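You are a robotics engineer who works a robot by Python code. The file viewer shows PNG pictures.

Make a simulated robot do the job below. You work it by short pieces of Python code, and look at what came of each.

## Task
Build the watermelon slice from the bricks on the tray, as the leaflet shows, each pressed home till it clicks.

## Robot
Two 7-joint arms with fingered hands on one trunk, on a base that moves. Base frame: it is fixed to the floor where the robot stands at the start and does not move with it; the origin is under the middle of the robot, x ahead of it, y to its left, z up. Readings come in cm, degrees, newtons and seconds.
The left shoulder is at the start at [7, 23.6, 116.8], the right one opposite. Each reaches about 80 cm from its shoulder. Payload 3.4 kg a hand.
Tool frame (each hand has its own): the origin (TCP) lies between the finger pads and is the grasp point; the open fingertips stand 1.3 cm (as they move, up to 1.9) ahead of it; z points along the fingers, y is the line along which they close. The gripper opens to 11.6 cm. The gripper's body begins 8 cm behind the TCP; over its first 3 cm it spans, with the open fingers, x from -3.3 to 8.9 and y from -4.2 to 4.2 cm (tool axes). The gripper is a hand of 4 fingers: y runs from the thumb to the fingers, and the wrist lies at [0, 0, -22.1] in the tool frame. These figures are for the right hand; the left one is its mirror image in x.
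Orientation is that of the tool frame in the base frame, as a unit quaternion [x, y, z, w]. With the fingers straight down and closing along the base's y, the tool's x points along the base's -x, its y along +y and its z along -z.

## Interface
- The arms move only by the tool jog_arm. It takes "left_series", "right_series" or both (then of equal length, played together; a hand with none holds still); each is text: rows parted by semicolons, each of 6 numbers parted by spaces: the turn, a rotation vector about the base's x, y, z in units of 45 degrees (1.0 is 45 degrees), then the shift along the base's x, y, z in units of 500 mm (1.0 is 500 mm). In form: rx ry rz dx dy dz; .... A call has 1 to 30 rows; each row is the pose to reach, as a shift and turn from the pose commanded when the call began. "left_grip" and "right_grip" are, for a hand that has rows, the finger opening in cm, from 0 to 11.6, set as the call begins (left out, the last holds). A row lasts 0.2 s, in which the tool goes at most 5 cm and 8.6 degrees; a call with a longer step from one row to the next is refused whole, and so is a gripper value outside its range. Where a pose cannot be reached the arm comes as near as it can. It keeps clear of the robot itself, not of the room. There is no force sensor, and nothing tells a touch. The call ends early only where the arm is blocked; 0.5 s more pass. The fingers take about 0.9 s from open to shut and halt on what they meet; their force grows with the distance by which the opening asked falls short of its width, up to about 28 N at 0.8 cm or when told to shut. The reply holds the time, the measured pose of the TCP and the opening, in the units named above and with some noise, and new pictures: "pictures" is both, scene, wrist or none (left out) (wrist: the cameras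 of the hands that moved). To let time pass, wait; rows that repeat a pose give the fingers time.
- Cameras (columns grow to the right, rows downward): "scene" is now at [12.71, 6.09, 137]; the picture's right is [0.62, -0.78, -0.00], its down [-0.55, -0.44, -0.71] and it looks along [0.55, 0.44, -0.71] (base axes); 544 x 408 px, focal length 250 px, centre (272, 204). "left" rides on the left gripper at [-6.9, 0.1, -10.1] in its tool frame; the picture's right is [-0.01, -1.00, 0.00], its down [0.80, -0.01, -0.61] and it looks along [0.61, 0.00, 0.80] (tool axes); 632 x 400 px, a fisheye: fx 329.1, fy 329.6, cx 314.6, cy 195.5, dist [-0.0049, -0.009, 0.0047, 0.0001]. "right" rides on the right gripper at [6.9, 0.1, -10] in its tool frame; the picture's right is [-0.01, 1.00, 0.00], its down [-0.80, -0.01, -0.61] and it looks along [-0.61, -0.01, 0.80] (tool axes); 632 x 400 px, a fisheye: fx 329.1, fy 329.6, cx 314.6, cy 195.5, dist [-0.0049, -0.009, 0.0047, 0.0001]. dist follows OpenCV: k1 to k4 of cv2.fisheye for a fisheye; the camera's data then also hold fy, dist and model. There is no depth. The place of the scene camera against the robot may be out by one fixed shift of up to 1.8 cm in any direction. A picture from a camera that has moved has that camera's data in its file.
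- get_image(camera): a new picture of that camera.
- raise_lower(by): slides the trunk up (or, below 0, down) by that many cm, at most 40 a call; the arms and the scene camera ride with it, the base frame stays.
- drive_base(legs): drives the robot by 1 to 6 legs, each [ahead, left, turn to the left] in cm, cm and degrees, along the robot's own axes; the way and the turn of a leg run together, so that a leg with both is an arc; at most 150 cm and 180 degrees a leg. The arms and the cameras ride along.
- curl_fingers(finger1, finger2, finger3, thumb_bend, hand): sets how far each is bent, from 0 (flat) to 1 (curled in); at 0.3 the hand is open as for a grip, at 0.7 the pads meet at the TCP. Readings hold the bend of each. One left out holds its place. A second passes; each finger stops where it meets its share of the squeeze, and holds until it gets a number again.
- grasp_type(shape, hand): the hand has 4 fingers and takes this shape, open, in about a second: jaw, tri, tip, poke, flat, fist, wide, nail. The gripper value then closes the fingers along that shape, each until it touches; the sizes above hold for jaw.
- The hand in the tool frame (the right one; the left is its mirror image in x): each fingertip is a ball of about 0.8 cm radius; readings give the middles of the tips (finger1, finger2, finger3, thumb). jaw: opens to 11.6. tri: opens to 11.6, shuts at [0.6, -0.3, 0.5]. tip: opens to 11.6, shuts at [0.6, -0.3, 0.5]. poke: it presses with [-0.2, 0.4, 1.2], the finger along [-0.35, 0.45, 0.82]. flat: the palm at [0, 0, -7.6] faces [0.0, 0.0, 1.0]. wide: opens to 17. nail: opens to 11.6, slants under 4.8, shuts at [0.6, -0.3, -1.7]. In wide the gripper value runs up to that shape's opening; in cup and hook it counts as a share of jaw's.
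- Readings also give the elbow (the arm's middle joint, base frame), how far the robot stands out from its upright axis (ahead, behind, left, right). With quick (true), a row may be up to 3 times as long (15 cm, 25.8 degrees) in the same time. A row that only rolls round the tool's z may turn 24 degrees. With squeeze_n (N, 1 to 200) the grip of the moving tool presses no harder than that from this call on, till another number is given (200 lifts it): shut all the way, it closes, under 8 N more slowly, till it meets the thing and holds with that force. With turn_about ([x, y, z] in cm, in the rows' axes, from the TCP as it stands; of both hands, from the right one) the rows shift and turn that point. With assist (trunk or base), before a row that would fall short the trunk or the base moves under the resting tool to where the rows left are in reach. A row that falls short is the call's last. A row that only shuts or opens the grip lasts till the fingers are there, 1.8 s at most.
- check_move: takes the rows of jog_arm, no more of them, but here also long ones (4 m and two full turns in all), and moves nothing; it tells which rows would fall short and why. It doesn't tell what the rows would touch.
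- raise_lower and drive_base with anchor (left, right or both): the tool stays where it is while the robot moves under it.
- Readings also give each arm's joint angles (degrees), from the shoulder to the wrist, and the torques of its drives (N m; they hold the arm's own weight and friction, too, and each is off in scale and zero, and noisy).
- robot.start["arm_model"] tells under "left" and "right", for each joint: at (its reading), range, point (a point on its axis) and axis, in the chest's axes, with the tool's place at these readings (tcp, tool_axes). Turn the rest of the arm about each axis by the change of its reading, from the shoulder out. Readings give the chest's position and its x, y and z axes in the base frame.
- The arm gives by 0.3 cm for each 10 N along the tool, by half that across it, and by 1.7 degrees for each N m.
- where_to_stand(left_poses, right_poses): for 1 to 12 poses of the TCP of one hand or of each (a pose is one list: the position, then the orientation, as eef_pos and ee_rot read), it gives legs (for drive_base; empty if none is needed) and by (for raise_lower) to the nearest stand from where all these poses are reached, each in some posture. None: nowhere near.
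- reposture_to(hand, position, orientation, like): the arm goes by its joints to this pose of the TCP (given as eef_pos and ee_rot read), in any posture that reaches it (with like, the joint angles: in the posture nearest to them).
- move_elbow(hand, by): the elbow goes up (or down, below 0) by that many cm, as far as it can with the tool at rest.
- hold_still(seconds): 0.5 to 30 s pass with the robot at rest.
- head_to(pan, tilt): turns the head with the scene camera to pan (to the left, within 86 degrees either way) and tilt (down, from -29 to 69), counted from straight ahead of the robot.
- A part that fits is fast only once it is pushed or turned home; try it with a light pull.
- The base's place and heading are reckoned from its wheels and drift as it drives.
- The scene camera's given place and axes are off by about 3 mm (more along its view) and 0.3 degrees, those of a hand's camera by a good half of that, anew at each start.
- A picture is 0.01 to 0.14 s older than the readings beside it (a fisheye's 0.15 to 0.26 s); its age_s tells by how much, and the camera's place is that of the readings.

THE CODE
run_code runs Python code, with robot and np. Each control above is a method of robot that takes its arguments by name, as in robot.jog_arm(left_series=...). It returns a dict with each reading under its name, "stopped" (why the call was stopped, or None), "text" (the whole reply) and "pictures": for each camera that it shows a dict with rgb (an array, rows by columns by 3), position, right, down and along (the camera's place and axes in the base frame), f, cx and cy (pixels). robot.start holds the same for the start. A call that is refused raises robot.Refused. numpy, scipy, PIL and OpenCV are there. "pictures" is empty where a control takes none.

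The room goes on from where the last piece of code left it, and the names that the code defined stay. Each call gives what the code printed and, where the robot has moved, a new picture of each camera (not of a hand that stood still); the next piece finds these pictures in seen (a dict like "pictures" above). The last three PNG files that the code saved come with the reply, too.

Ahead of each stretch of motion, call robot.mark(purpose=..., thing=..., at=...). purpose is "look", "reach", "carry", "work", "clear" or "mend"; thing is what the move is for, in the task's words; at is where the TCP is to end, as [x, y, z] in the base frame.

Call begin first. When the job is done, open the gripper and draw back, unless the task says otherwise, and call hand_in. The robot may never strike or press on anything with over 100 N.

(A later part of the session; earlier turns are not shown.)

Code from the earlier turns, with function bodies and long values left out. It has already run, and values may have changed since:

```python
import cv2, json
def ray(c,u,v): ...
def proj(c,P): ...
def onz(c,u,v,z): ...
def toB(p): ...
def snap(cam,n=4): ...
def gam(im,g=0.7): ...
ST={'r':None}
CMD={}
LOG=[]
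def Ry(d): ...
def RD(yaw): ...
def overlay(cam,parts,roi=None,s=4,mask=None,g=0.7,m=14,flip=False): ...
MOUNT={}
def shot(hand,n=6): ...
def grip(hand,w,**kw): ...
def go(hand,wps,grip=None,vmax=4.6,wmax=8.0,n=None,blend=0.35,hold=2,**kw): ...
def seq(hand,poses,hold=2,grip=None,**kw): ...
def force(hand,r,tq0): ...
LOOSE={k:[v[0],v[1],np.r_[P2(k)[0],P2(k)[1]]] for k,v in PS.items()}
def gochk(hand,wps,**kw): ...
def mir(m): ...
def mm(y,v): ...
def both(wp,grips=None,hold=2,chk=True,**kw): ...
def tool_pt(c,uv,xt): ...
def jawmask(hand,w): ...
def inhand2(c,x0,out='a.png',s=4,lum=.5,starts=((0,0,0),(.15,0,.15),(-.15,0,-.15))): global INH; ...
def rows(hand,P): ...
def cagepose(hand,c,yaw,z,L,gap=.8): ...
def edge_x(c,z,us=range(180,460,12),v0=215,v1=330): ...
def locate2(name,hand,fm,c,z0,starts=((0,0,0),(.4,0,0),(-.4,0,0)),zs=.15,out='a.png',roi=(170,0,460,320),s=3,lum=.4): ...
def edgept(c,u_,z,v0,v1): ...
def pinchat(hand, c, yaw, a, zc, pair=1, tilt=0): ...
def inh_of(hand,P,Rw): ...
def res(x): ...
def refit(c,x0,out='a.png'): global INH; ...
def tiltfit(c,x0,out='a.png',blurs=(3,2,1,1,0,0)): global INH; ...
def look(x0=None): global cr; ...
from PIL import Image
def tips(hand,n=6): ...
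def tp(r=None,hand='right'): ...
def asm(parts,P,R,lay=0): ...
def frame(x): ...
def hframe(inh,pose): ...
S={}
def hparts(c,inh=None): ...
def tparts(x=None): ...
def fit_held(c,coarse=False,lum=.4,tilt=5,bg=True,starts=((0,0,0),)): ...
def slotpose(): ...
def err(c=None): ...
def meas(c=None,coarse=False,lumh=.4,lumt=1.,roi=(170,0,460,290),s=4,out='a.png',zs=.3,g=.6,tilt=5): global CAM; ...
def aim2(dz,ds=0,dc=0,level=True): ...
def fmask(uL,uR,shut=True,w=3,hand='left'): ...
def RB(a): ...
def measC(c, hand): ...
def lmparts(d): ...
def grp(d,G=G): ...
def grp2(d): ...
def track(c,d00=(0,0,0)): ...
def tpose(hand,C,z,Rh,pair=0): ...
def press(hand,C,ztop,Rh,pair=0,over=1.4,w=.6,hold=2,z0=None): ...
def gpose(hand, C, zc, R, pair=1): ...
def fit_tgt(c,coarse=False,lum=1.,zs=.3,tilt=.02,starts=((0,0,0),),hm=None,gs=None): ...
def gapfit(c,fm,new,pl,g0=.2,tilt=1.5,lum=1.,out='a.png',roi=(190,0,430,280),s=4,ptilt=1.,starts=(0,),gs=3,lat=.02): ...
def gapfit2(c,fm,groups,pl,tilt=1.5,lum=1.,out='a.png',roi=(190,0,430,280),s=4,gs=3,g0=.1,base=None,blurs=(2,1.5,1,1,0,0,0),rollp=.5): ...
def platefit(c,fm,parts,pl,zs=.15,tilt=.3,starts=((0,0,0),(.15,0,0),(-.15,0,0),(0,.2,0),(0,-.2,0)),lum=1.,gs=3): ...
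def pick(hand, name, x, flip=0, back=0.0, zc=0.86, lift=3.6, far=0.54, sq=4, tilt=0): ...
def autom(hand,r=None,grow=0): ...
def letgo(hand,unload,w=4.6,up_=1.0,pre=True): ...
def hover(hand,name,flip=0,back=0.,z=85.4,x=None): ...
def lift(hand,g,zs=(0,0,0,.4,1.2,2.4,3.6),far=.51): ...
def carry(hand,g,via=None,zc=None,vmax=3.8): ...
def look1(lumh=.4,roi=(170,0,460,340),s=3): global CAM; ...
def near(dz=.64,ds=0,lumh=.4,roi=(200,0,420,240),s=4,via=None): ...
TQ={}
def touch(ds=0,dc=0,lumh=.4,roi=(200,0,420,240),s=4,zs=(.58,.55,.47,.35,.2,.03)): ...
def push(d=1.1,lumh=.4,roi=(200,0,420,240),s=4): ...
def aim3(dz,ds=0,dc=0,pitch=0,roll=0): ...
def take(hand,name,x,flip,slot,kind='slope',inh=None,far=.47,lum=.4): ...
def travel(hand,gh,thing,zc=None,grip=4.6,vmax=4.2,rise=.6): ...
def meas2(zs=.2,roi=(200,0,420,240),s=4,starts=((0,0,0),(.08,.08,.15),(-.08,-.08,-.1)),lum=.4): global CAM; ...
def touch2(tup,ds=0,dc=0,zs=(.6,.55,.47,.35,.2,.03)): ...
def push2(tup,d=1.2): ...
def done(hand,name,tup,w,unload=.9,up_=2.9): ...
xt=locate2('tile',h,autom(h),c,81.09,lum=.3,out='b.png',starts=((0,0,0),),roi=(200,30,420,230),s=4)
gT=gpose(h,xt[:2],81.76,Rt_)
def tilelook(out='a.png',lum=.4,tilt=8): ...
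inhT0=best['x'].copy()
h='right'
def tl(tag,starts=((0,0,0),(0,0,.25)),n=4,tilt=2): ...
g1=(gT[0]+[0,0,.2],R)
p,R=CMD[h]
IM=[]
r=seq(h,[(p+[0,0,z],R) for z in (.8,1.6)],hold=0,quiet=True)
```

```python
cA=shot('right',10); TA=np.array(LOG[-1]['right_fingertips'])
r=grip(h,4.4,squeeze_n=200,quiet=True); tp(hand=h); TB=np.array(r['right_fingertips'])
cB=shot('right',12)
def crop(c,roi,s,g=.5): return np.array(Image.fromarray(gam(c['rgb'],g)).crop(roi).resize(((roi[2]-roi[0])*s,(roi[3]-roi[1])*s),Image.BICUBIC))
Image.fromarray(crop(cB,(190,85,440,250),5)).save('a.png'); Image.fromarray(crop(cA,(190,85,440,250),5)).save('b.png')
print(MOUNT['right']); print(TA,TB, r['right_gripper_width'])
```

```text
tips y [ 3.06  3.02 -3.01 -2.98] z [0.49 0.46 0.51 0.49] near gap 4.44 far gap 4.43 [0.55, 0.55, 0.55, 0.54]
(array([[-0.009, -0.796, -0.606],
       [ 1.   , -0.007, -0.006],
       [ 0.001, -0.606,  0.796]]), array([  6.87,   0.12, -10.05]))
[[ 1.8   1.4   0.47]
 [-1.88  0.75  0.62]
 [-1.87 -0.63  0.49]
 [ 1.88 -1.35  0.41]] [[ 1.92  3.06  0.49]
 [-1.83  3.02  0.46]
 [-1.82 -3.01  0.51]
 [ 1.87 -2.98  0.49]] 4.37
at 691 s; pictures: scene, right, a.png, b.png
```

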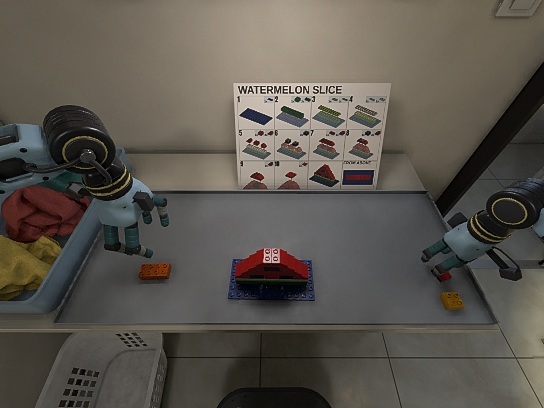

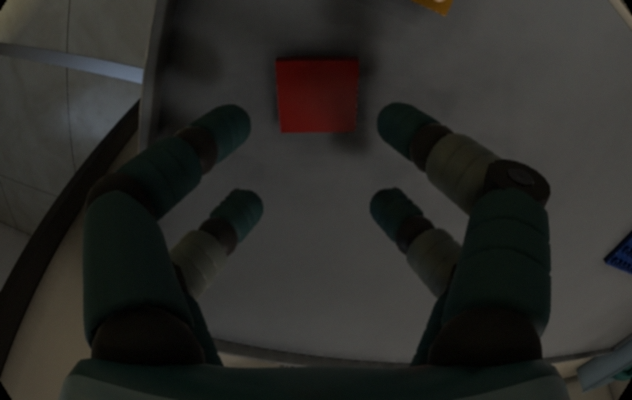

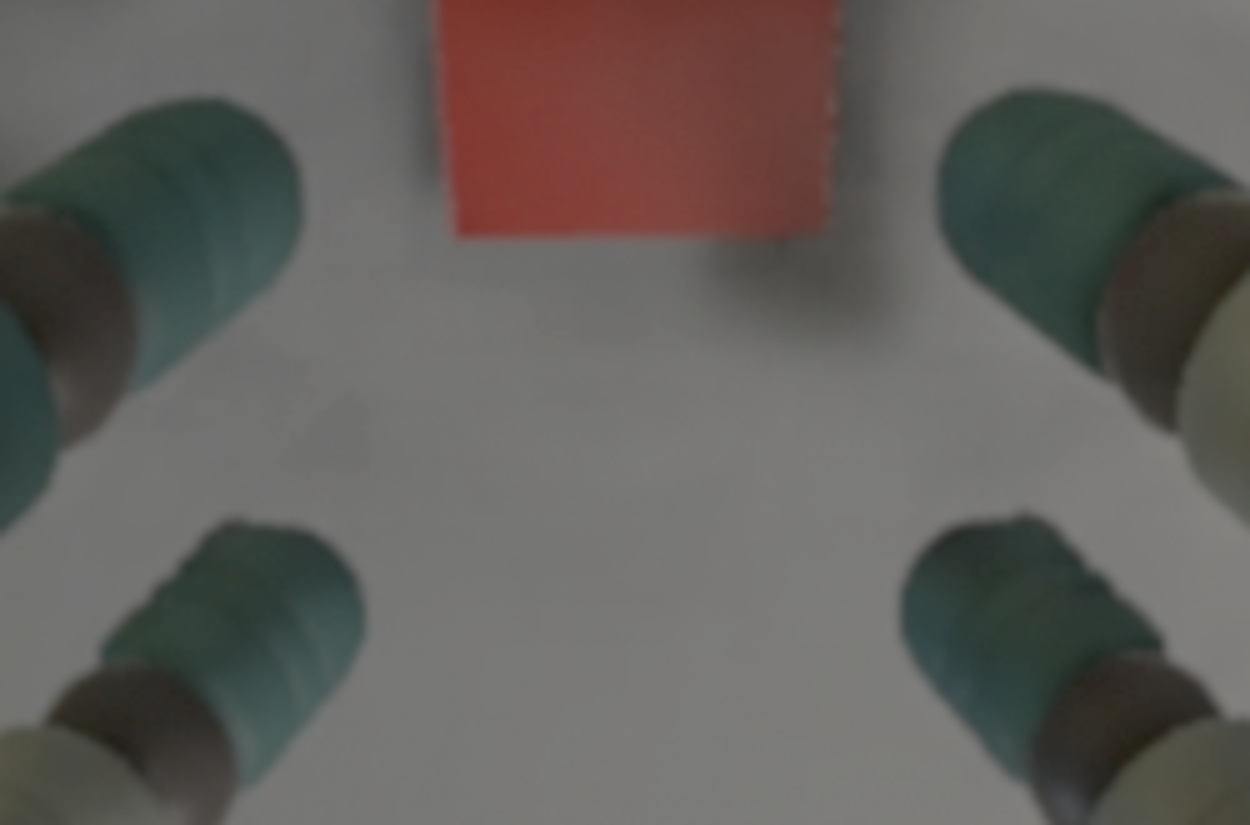

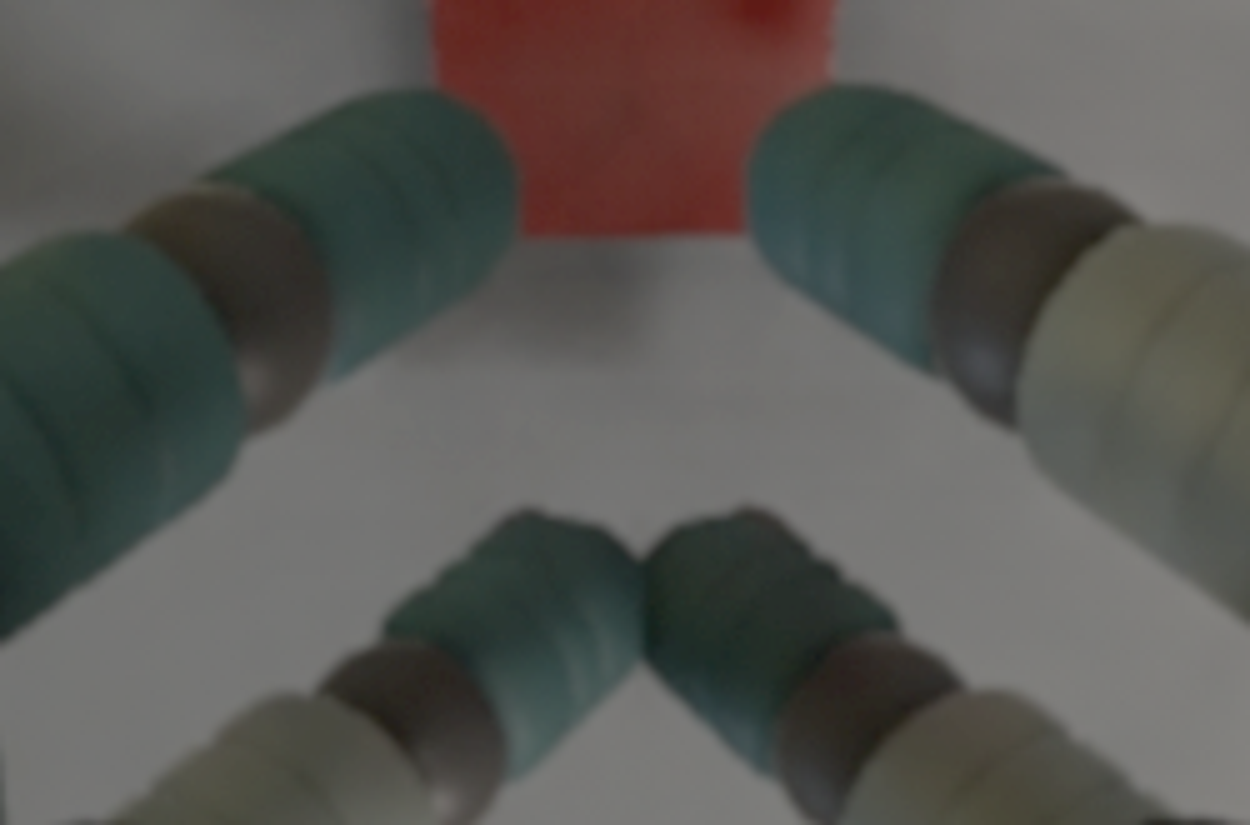

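```python
c=cB; p,R=c['tool']; o=(c['position']-p)@R
for nm,(a,b) in dict(near=((229.4,125.4),(398.6,123.6)),far=((245.6,207.6),(387.8,206.4))).items():
    d1=ray(c,a[0]-.5,a[1]-.5)@R; d2=ray(c,b[0]-.5,b[1]-.5)@R
    t=6.0/(d2[1]/d2[2]-d1[1]/d1[2]); print(nm,o+d1/d1[2]*t,o+d2/d2[2]*t)
print(LOG[-1]['text'][:1500])
```

```text
near [ 2.082 -2.981  0.408] [2.097 3.019 0.408]
far [-1.781 -2.906  0.538] [-1.766  3.094  0.538]
time_s: 691.4
left_eef_pos: [48.16, 68.88, 95.47]
left_ee_rot: [0.751, -0.661, 0.001, 0.0]
left_gripper_width: 5.49
left_shape: jaw
left_bend: [0.51, 0.51, 0.51, 0.5]
left_fingertips: [[-1.92, 3.61, 0.41], [1.93, 3.55, 0.51], [1.84, -3.63, 0.46], [-1.9, -3.47, 0.35]]
left_joint angles: [105.7, 66.0, -106.1, 120.3, -85.5, 85.1, 43.6]
left_joint torques: [9.71, -2.06, 5.83, -1.11, 0.0, -0.1, 0.13]
left_elbow: [21.89, 84.59, 119.78]
right_eef_pos: [66.7, 8.1, 84.12]
right_ee_rot: [-0.322, 0.946, 0.011, 0.03]
right_gripper_width: 4.37
right_shape: jaw
right_bend: [0.55, 0.55, 0.55, 0.54]
right_fingertips: [[1.92, 3.06, 0.49], [-1.83, 3.02, 0.46], [-1.82, -3.01, 0.51], [1.87, -2.98, 0.49]]
right_joint angles: [58.1, 83.0, -75.4, 110.3, 79.9, -71.6, -82.6]
right_joint torques: [6.5, 4.34, 5.72, 1.31, -0.03, 0.2, -0.01]
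right_elbow: [42.39, -11.44, 114.3]
right joints allow a turn about the tool's z of: [250.0, -90.0]
trunk travel left (down, up): [-67.5, 26.5]
robot x, y, heading: [16.12, 33.15, 16.8]
stands out: [48.1, 26.3, 54.3, 56.8]
chest position: [16.27, 33.21, 117.01]
chest axes: [[0.9572, 0.2893, -0.0021], [-0.2893, 0.9572, 0.0004], [0.0021, 0.0003, 1.0]]
head pan, tilt: [0.0, 49.9]
at 691 s; pictures: none, as the robot has not moved
```

```python
robot.mark(purpose='reach',thing='red tile',at=toB(np.r_[xt[:2],80.3]).tolist())
r=robot.grasp_type(shape='nail',hand='right'); ST['r']=r; LOG.append({k:v for k,v in r.items() if k!='pictures'}); tp(hand=h)
r=grip(h,4.2,quiet=True); tp(hand=h)
cN=shot('right',12); Image.fromarray(crop(cN,(110,60,520,300),3)).save('a.png')
print(CMD[h][0])
```

```text
tips y [ 6.45  6.4  -6.5  -6.45] z [0.49 0.5  0.54 0.47] near gap 11.30 far gap 11.30 [0.31, 0.31, 0.31, 0.31]
   tips y [ 2.5   2.39 -2.47 -2.48] z [-1.57 -1.55 -1.5  -1.52] near gap 3.38 far gap 3.26 [0.62, 0.62, 0.61, 0.48]
[ 41.168 -38.581  84.216]
at 694 s; pictures: scene, right, a.png
```

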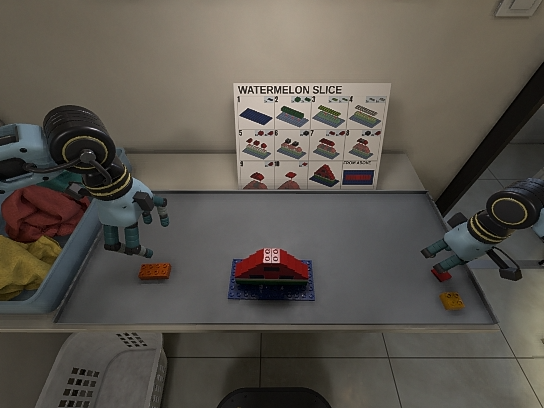

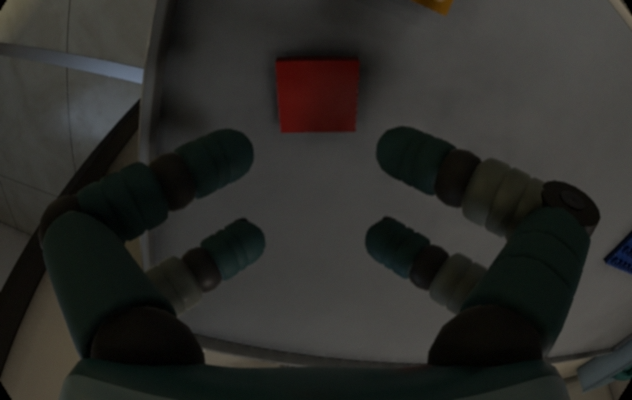

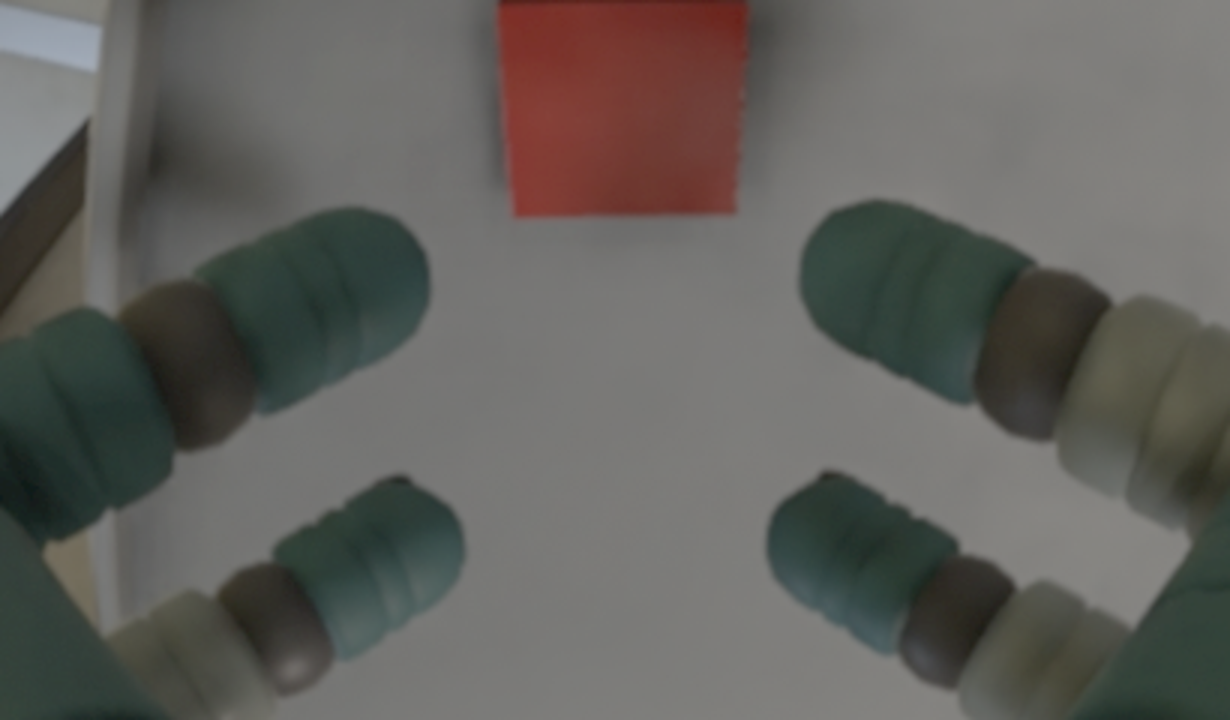

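```python
c=cN; p,R=c['tool']; o=(c['position']-p)@R
for nm,(u,v) in dict(tip=(230,151),mid=(172,180),kn=(68,222),kn_out=(40,232),kn2=(570,207),kn2out=(599,215)).items():
    d=ray(c,u,v)@R; t=(2.05-o[0])/d[0]; print(nm,o+d*t)
for u,v in [(160,100),(152,160),(150,250)]: print(onz(c,np.array(u),np.array(v),81.05))
for u,v in [(146,100),(140,160),(138,250)]: print(onz(c,np.array(u),np.array(v),82.05))
xt=locate2('tile',h,np.zeros((400,632),np.uint8)|(np.arange(400)[:,None]>140),c,81.09,lum=.3,out=None,starts=((0,0,0),))
```

```text
tip [ 2.05  -2.523 -1.446]
mid [ 2.05  -3.912 -2.963]
kn [ 2.05  -6.618 -4.831]
kn_out [ 2.05  -7.503 -5.296]
kn2 [ 2.05   7.41  -4.343]
kn2out [ 2.05   8.474 -4.76 ]
[ 41.605 -45.751  81.05 ]
[ 45.155 -45.921  81.05 ]
[ 53.011 -46.059  81.05 ]
[ 41.179 -46.041  82.05 ]
[ 44.488 -46.19   82.05 ]
[ 51.927 -46.535  82.05 ]
locate tile [ 39.052 -39.198  21.126  81.186] moved [-0.025  0.101  0.177] [1.8]
at 694 s; pictures: none, as the robot has not moved
```

```python
def npose(C,zc,R,t=(2.1,.03,-1.5)): return np.r_[C[:2],zc]-R@np.array(t),R
Rn=RD(xt[2])@Ry(-3); C=xt[:2]+[0,-.05]
r=go(h,[npose(C,83.6,Rn),npose(C,82.2,Rn)],vmax=1.2,hold=2,grip=4.8,quiet=True); tp(hand=h); TQ[h]=np.array(r[h+'_joint torques'])
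def nmask():
    m=np.zeros((400,632),np.uint8); T=np.array(LOG[-1]['right_fingertips']); p,R=CMD['right']; c=dict(CAMN); 
    Rt,pt=MOUNT['right']; c['position']=pt; c['right'],c['down'],c['along']=Rt.T
    for i,t in enumerate(T):
        s=1 if i<2 else -1; t=t+[.18,.03,0]
        for k in np.linspace(0,3,13):
            q=t+[0,s*k*.8,-k*.6]; u=proj(c,q); rr=329*(.85+.08*k)/np.linalg.norm(q-pt); cv2.circle(m,(int(round(u[0])),int(round(u[1]))),int(rr+1.5),1,-1)
    m[358:]=1; return m
CAMN=cN
c=shot(h,6); xt=locate2('tile',h,nmask(),c,81.09,lum=.3,out='b.png',starts=((0,0,0),),roi=(180,40,450,260),s=4)
```

```text
tips y [ 2.89  2.97 -2.91 -2.78] z [-1.37 -1.27 -1.45 -1.42] near gap 4.07 far gap 4.28 [0.58, 0.58, 0.58, 0.48]
locate tile [ 39.064 -39.222  20.8    81.133] moved [ 0.012 -0.024 -0.325] [1.2]
at 696 s; pictures: scene, right, b.png
```

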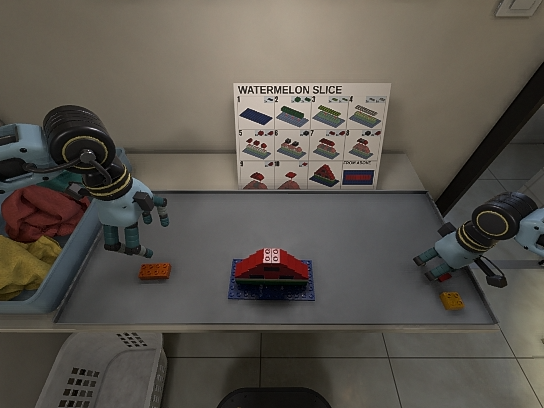

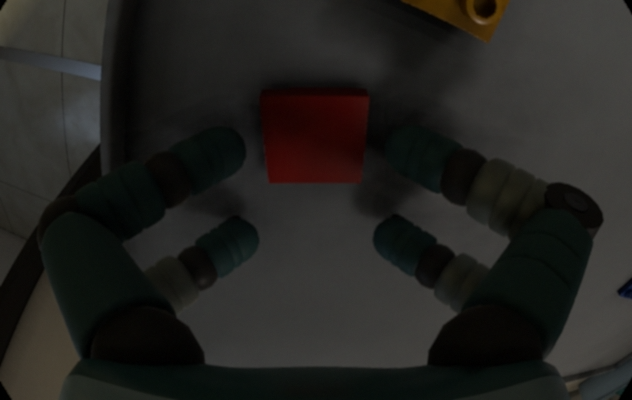

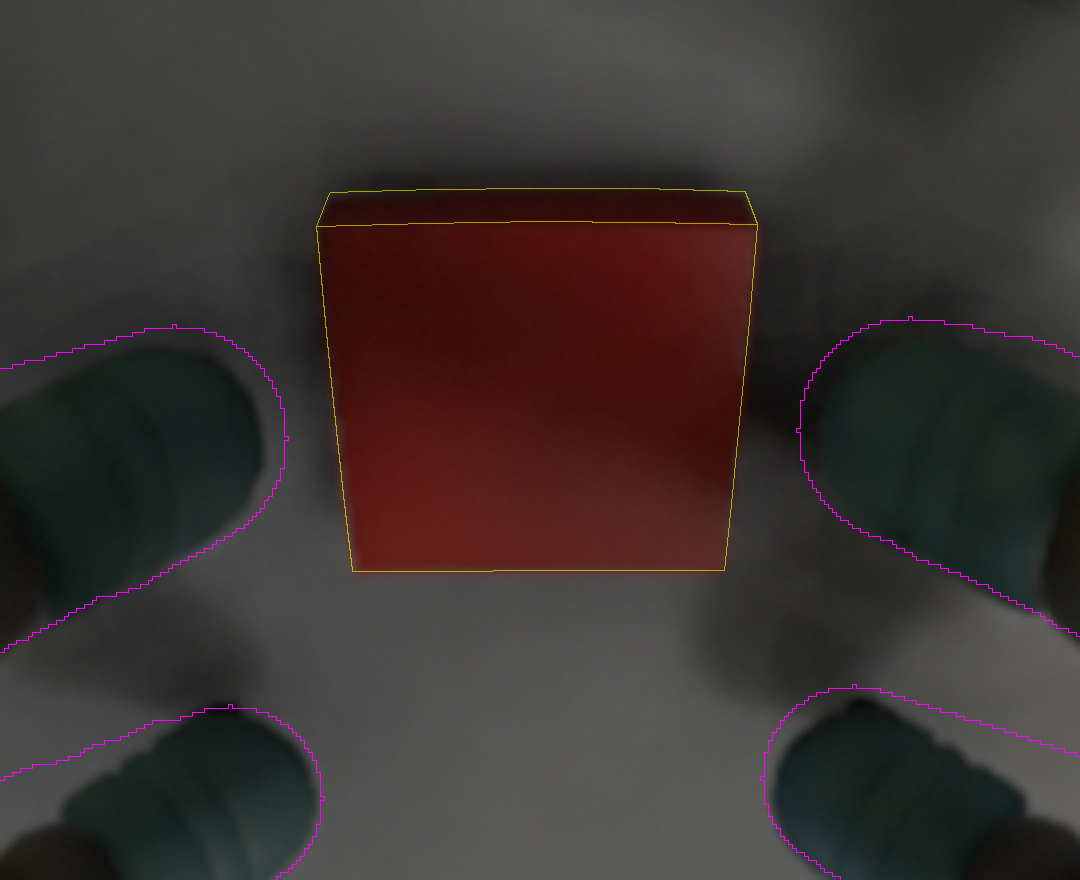

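```python
C=xt[:2].copy()
r=seq(h,[npose(C,81.95,Rn),npose(C,81.82,Rn)],hold=0,quiet=True); print(force(h,r,TQ[h]))
r=seq(h,[npose(C,z,Rn) for z in (81.72,81.6,81.5,81.48)],hold=1,grip=0,squeeze_n=5,quiet=True); tp(hand=h); print(force(h,r,TQ[h]))
c=shot(h,8); S['fm']=nmask(); p,R=CMD[h]
S['inh']=np.r_[(np.r_[xt[:2],81.0]-p)@R,0,3,0]; print(S['inh'])
f=fit_held(c,True,bg=False,tilt=10); print(f['x'],f['rms'])
Image.fromarray(overlay(c,hparts(c),roi=(180,40,450,260),s=4,g=.5)).save('a.png')
```

```text
(array([-3.849, -1.657,  5.475]), np.float64(1.8641771442152717))
   tips y [ 2.25  1.09 -1.28 -2.22] z [-1.83 -1.73 -1.66 -1.71] near gap 2.87 far gap 0.77 [0.64, 0.73, 0.72, 0.48]
(array([-1.327, -1.497,  5.076]), np.float64(3.879138891999485))
[ 2.125  0.03  -1.021  0.     3.     0.   ]
[ 2.096  0.07  -1.044  0.263  2.726 -0.185] [1.4]
at 698 s; pictures: scene, right, a.png
```

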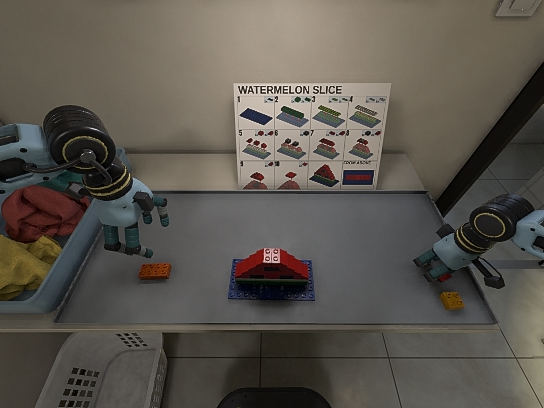

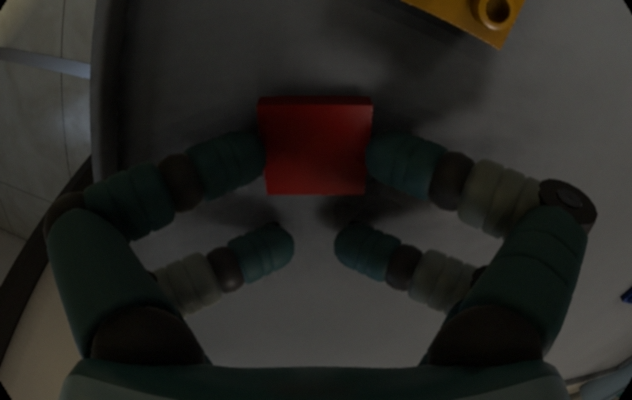

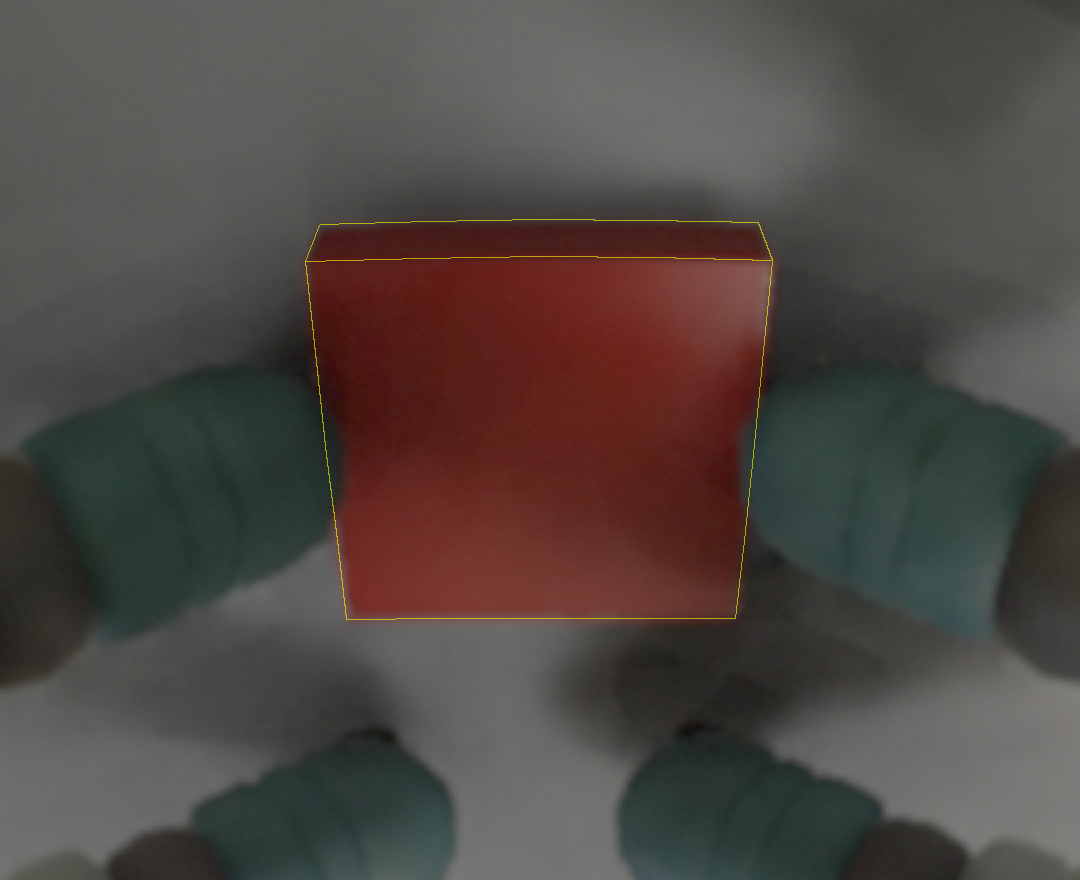

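```python
r=seq(h,[npose(C,z,Rn) for z in (81.3,81.1)],hold=1,quiet=True); tp(hand=h); print(force(h,r,TQ[h]))
def nl(tag,starts=((0,0,0),(0,0,.3),(0,0,-.2)),n=6,tilt=6):
    c=shot(h,n); S['fm']=nmask(); f=fit_held(c,False,bg=False,tilt=tilt,starts=starts); print(tag,f['x'],f['rms'])
    Image.fromarray(overlay(c,hparts(c),roi=(180,40,450,260),s=4,g=.5)).save('a.png'); return c
c=nl('pressed')
```

```text
tips y [ 2.11  0.62 -0.73 -2.1 ] z [-1.91 -1.77 -1.73 -1.77] near gap 2.61 far gap -0.25 [0.66, 0.77, 0.76, 0.48]
(array([-2.374, -2.382, 11.05 ]), np.float64(8.879663106363223))
pressed [ 2.09   0.068 -1.068  0.413  2.512 -0.141] [1.2]
at 699 s; pictures: scene, a.png
```

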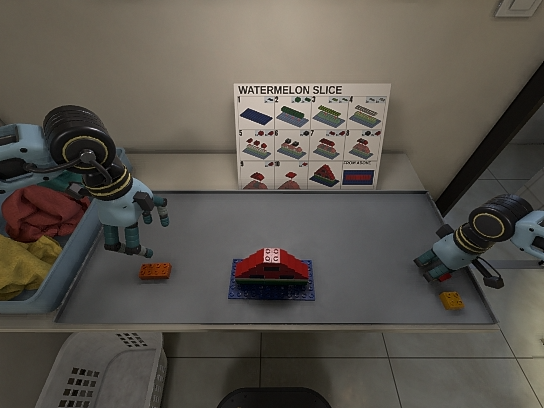

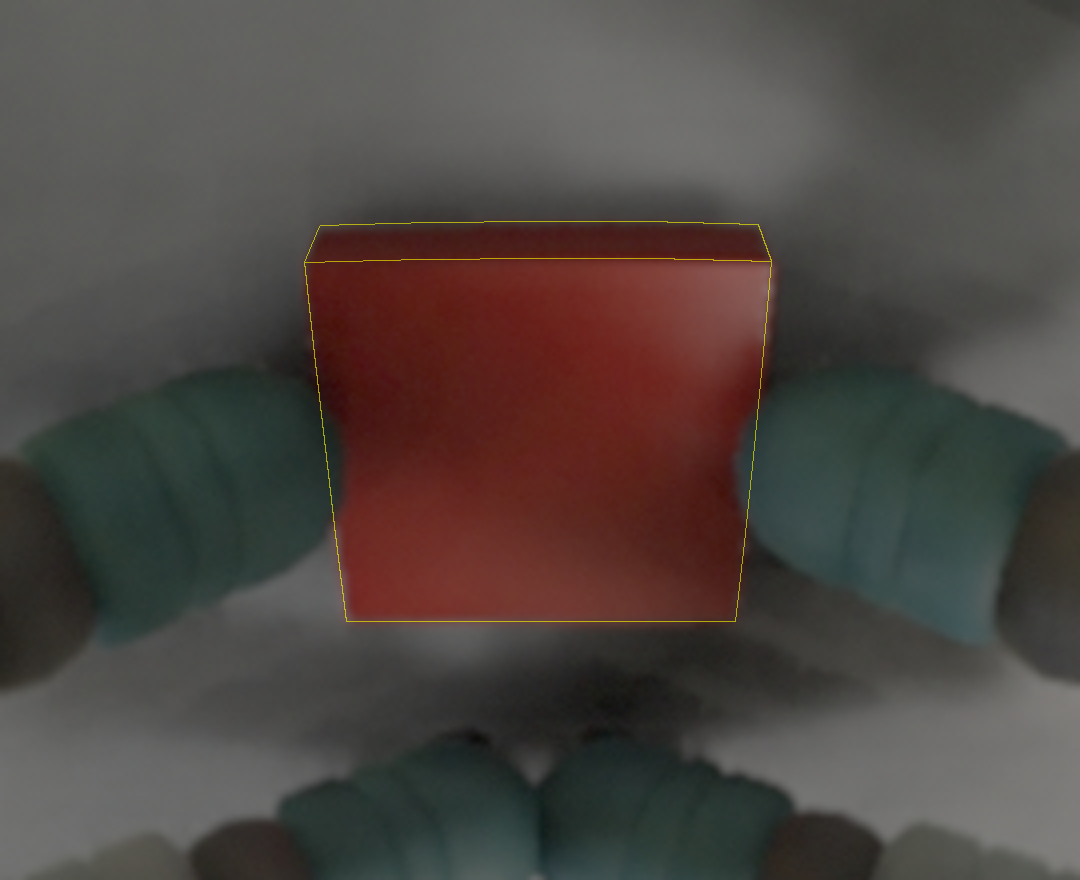

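```python
r=seq(h,[CMD[h]]*3,hold=0,grip=0,squeeze_n=10,quiet=True); tp(hand=h); print(force(h,r,TQ[h]))
c=nl('10 N')
```

```text
tips y [ 2.11  0.47 -0.73 -2.1 ] z [-1.91 -1.76 -1.73 -1.77] near gap 2.61 far gap -0.40 [0.66, 0.77, 0.76, 0.48]
(array([-2.114, -2.302, 10.812]), np.float64(8.902134722882598))
10 N [ 2.079  0.068 -1.127  0.953  2.03  -0.094] [1.2]
at 699 s; pictures: scene, a.png
```

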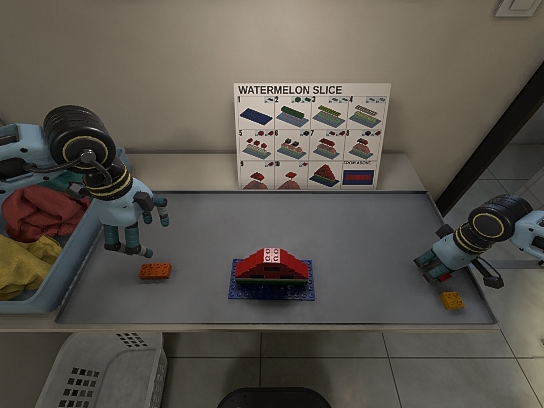

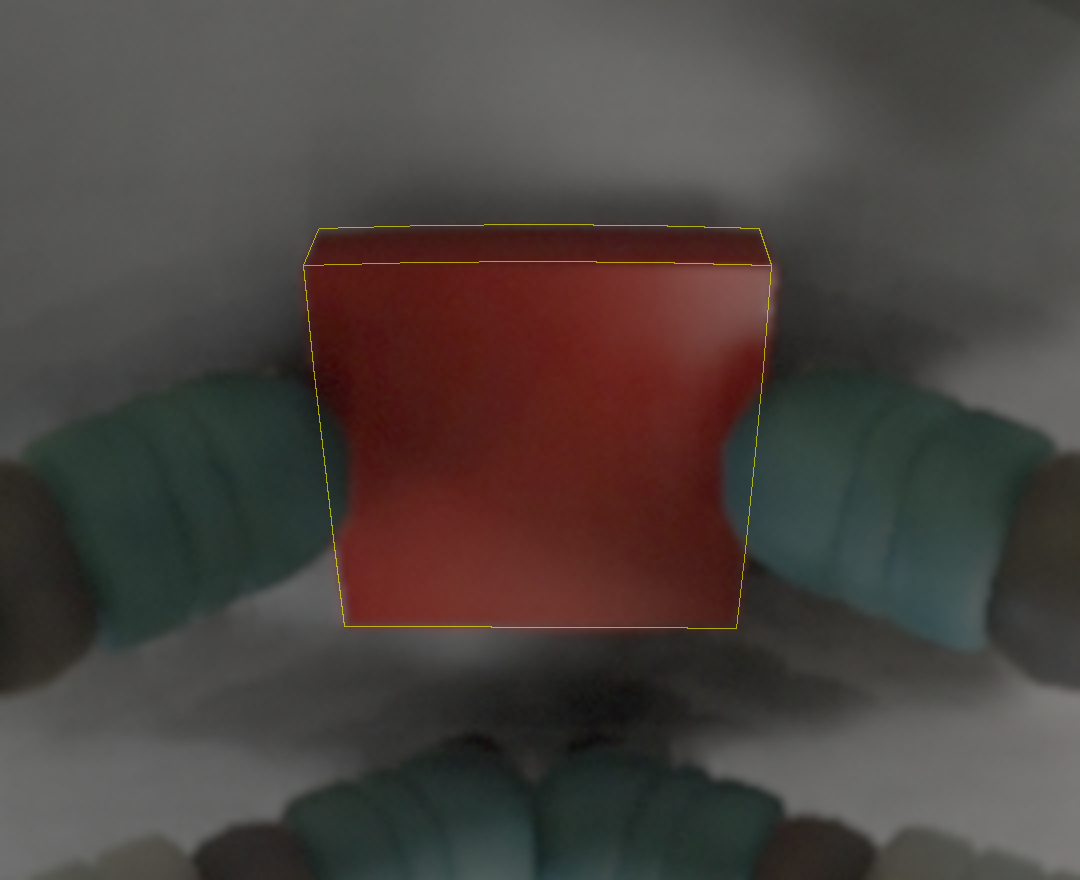

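```python
p,R=CMD[h]; robot.mark(purpose='carry',thing='red tile',at=toB(aim2(0,level=False)[0]).tolist())
r=seq(h,[(p+[0,0,z],R) for z in (.8,1.6)],hold=0,quiet=True); tp(hand=h); print(force(h,r,TQ[h]))
c=nl('lifted',starts=((0,0,0),(0,0,.4),(0,0,.8),(0,0,1.25)),n=3)
```

```text
tips y [ 1.41  0.63 -0.73 -1.66] z [-1.87 -1.55 -1.62 -1.82] near gap 1.47 far gap -0.24 [0.71, 0.76, 0.76, 0.48]
(array([-2.823, -0.348,  3.518]), np.float64(0.8595598325491995))
lifted [ 2.147  0.09   0.027 -2.093  3.199 -0.999] [1.1]
at 700 s; pictures: scene, right, a.png
```

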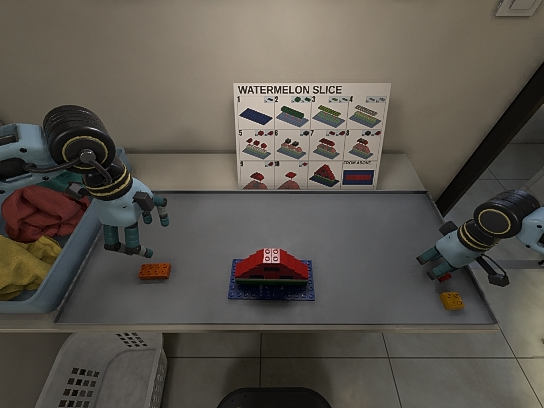

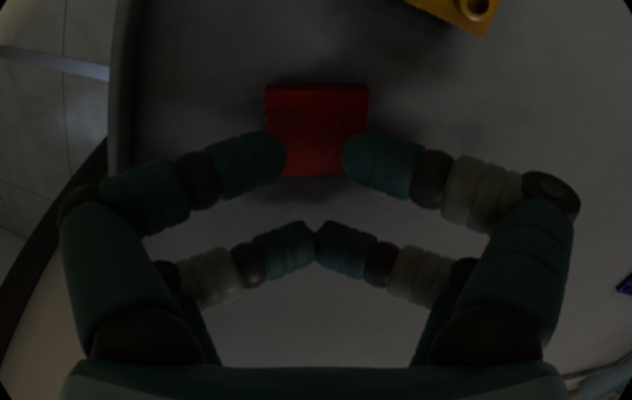

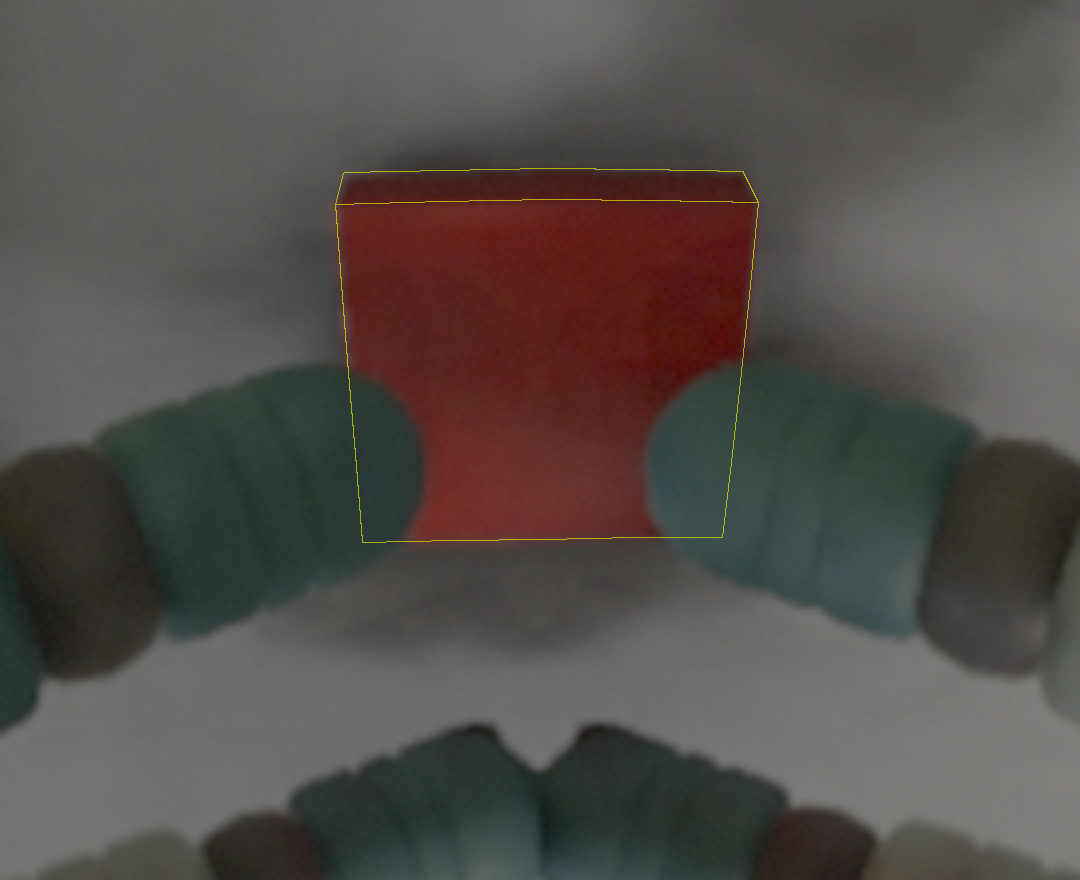

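```python
def jaws(Ct,tl=28,tr=0,gap=0,zL=0,zR=0):
    # Ct: middle of the tile's underside; sandwich along y
    RR=RD(90)@Ry(-tr); RL=RD(90)@Ry(tl)
    pr=gpose('right',Ct[:2]+[0,-3.17-gap],Ct[2]+.95+zR,RR); pl=gpose('left',Ct[:2]+[0,1.585+5.4+gap],Ct[2]+.95-.4+zL,RL)
    return pl,pr
def chk2(pl,pr,viaR=None):
    L=[pl]; Rr=[pr]
    if viaR is not None: Rr=[viaR,pr]; L=[CMD['left'],pl]
    t=robot.check_move(left_series=rows('left',L),right_series=rows('right',Rr))['text']; return t
via=(np.array([46,-28,84.]),RD(60))
for Ct in (np.array([49,-3,81.05]),np.array([38.3,1,93.2])):
    for tl in (0,10,20,28):
        pl,pr=jaws(Ct,tl); print(Ct,tl,pl[0].round(1),(pl[1][:,2]).round(2),pr[0].round(1),chk2(pl,pr,via)[:420].replace('\n',' | '))
```

```text
[49.   -3.   81.05] 0 [49.2  1.9 82.1] [ 0.  0. -1.] [49.1 -3.9 82.5] every row is in reach | left fingertips at the last pose, as now bent (base frame): [[58.6, 50.1, 81.7], [59.8, 46.5, 81.6], [66.6, 48.5, 81.6], [65.4, 52.1, 81.7]] | right fingertips at the last pose, as now bent (base frame): [[63.5, 41.5, 84.2], [63.1, 45.3, 84.0], [64.3, 45.7, 84.0], [66.1, 42.2, 84.2]]
[49.   -3.   81.05] 10 [49.2  2.1 82.4] [-0.   -0.17 -0.98] [49.1 -3.9 82.5] every row is in reach | left fingertips at the last pose, as now bent (base frame): [[58.6, 50.1, 81.7], [59.8, 46.5, 82.3], [66.6, 48.6, 82.3], [65.4, 52.1, 81.7]] | right fingertips at the last pose, as now bent (base frame): [[63.5, 41.5, 84.2], [63.1, 45.3, 84.0], [64.3, 45.7, 84.0], [66.1, 42.2, 84.2]]
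[49.   -3.   81.05] 20 [49.2  2.2 82.8] [-0.   -0.34 -0.94] [49.1 -3.9 82.5] every row is in reach | left fingertips at the last pose, as now bent (base frame): [[58.6, 50.1, 81.7], [59.8, 46.7, 82.9], [66.6, 48.7, 82.9], [65.4, 52.2, 81.7]] | right fingertips at the last pose, as now bent (base frame): [[63.5, 41.5, 84.2], [63.1, 45.3, 84.0], [64.3, 45.7, 84.0], [66.1, 42.2, 84.2]]
[49.   -3.   81.05] 28 [49.2  2.4 83. ] [-0.   -0.47 -0.88] [49.1 -3.9 82.5] every row is in reach | left fingertips at the last pose, as now bent (base frame): [[58.6, 50.1, 81.7], [59.7, 46.9, 83.4], [66.5, 49.0, 83.4], [65.4, 52.2, 81.7]] | right fingertips at the last pose, as now bent (base frame): [[63.5, 41.5, 84.2], [63.1, 45.3, 84.0], [64.3, 45.7, 84.0], [66.1, 42.2, 84.2]]
[38.3  1.  93.2] 0 [38.5  5.9 94.2] [ 0.  0. -1.] [38.4  0.1 94.6] every row is in reach | left fingertips at the last pose, as now bent (base frame): [[47.2, 50.8, 93.8], [48.4, 47.2, 93.7], [55.2, 49.3, 93.7], [54.0, 52.9, 93.8]] | right fingertips at the last pose, as now bent (base frame): [[52.1, 42.2, 96.4], [51.7, 46.0, 96.1], [52.9, 46.4, 96.1], [54.7, 43.0, 96.3]]
[38.3  1.  93.2] 10 [38.5  6.1 94.6] [-0.   -0.17 -0.98] [38.4  0.1 94.6] every row is in reach | left fingertips at the last pose, as now bent (base frame): [[47.2, 50.8, 93.8], [48.4, 47.2, 94.4], [55.2, 49.3, 94.4], [54.0, 52.9, 93.8]] | right fingertips at the last pose, as now bent (base frame): [[52.1, 42.2, 96.4], [51.7, 46.0, 96.1], [52.9, 46.4, 96.1], [54.7, 43.0, 96.3]]
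[38.3  1.  93.2] 20 [38.5  6.2 94.9] [-0.   -0.34 -0.94] [38.4  0.1 94.6] every row is in reach | left fingertips at the last pose, as now bent (base frame): [[47.2, 50.8, 93.9], [48.4, 47.4, 95.1], [55.2, 49.5, 95.1], [54.0, 52.9, 93.9]] | right fingertips at the last pose, as now bent (base frame): [[52.1, 42.2, 96.4], [51.7, 46.0, 96.1], [52.9, 46.4, 96.1], [54.7, 43.0, 96.3]]
[38.3  1.  93.2] 28 [38.5  6.4 95.2] [-0.   -0.47 -0.88] [38.4  0.1 94.6] every row is in reach | left fingertips at the last pose, as now bent (base frame): [[47.2, 50.9, 93.9], [48.3, 47.6, 95.6], [55.1, 49.7, 95.6], [54.0, 52.9, 93.9]] | right fingertips at the last pose, as now bent (base frame): [[52.1, 42.2, 96.4], [51.7, 46.0, 96.1], [52.9, 46.4, 96.1], [54.7, 43.0, 96.3]]
at 700 s; pictures: scene
```

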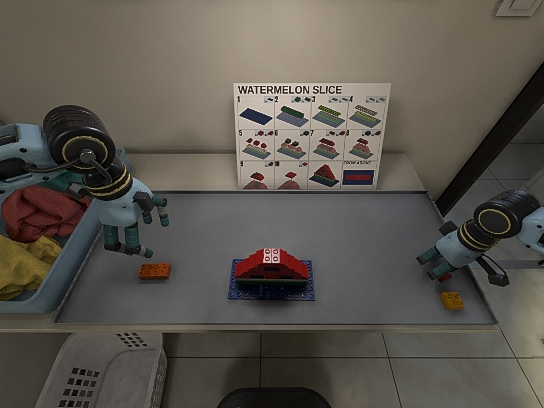

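```python
cs=snap('scene',8)
tcp=np.array([38.235,-1.225,91.238])
for nm,(u,v) in dict(box_out=(314,230),box_top=(310,223),box_bot=(310,237),palm_r=(303,240),palm_l=(264,240),wrist_r=(316,185),wrist_l=(266,180),wrist_top=(290,145),cam=(228,222),fing_r=(300,265),fing_l=(264,265)).items():
    d=ray(cs,u,v); t=(38.2-cs['position'][0])/d[0]; print(nm,(cs['position']+d*t-tcp).round(1))
Image.fromarray(gam(cs['rgb'],.6)).crop((40,100,200,270)).resize((960,1020),Image.BICUBIC).save('a.png')
```

```text
box_out [-0.  -5.9  9.4]
box_top [-0.  -5.  11.5]
box_bot [-0.  -5.4  7.2]
palm_r [-0.  -4.3  6.2]
palm_l [-0.   2.8  6.2]
wrist_r [-0.  -4.7 20.4]
wrist_l [-0.   2.1 21.4]
wrist_top [-0.  -0.8 27.1]
cam [-0.   8.5 11.7]
fing_r [-0.  -4.6 -3.8]
fing_l [-0.   3.  -3.8]
at 700 s; pictures: a.png
```

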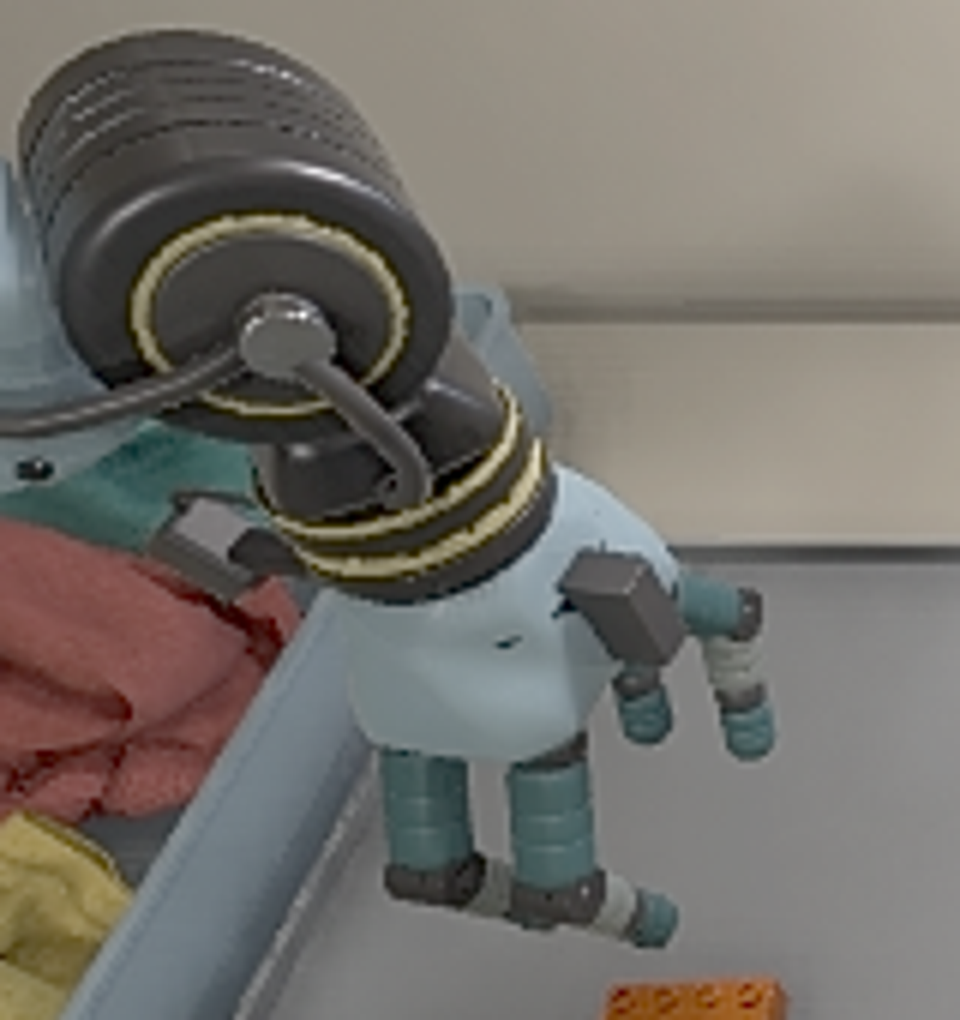

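```python
h='right'; p,R=CMD[h]
TF=np.array([-1.76,.08,.5]); Ry_=RD(1.5)@Ry(1.5)
LOOSE['yel'][2]=np.array([32.5,-38.2,1.5])
gh=npose(LOOSE['yel'][2],85.6,Ry_,TF)
robot.mark(purpose='reach',thing='yellow spare brick, as a flat jaw for the tile',at=toB(gh[0]).tolist())
gochk(h,[(p+[-.5,0,2.4],R),(gh[0]+[1.5,0,0],RD(4)@Ry(1)),gh],grip=4.8,squeeze_n=200,vmax=2.6,hold=0,quiet=True)
r=robot.grasp_type(shape='jaw',hand='right'); ST['r']=r; LOG.append({k:v for k,v in r.items() if k!='pictures'})
r=grip(h,4.4,quiet=True); tp(hand=h)
c=shot(h,8); xy=locate2('yel',h,autom(h),c,81.15,lum=.3,out='b.png',starts=((0,0,0),(.5,0,0),(-.5,0,0),(0,.5,0),(0,-.5,0)),roi=(190,40,450,330),s=3)
YEL0=xy.copy()
```

```text
tips y [ 2.85  2.89 -2.84 -2.99] z [0.35 0.36 0.33 0.41] near gap 4.24 far gap 4.13 [0.56, 0.55, 0.56, 0.54]
locate yel [ 32.545 -38.047   2.472  81.058] moved [0.045 0.153 0.972] [2.4]
at 705 s; pictures: scene, right, b.png
```

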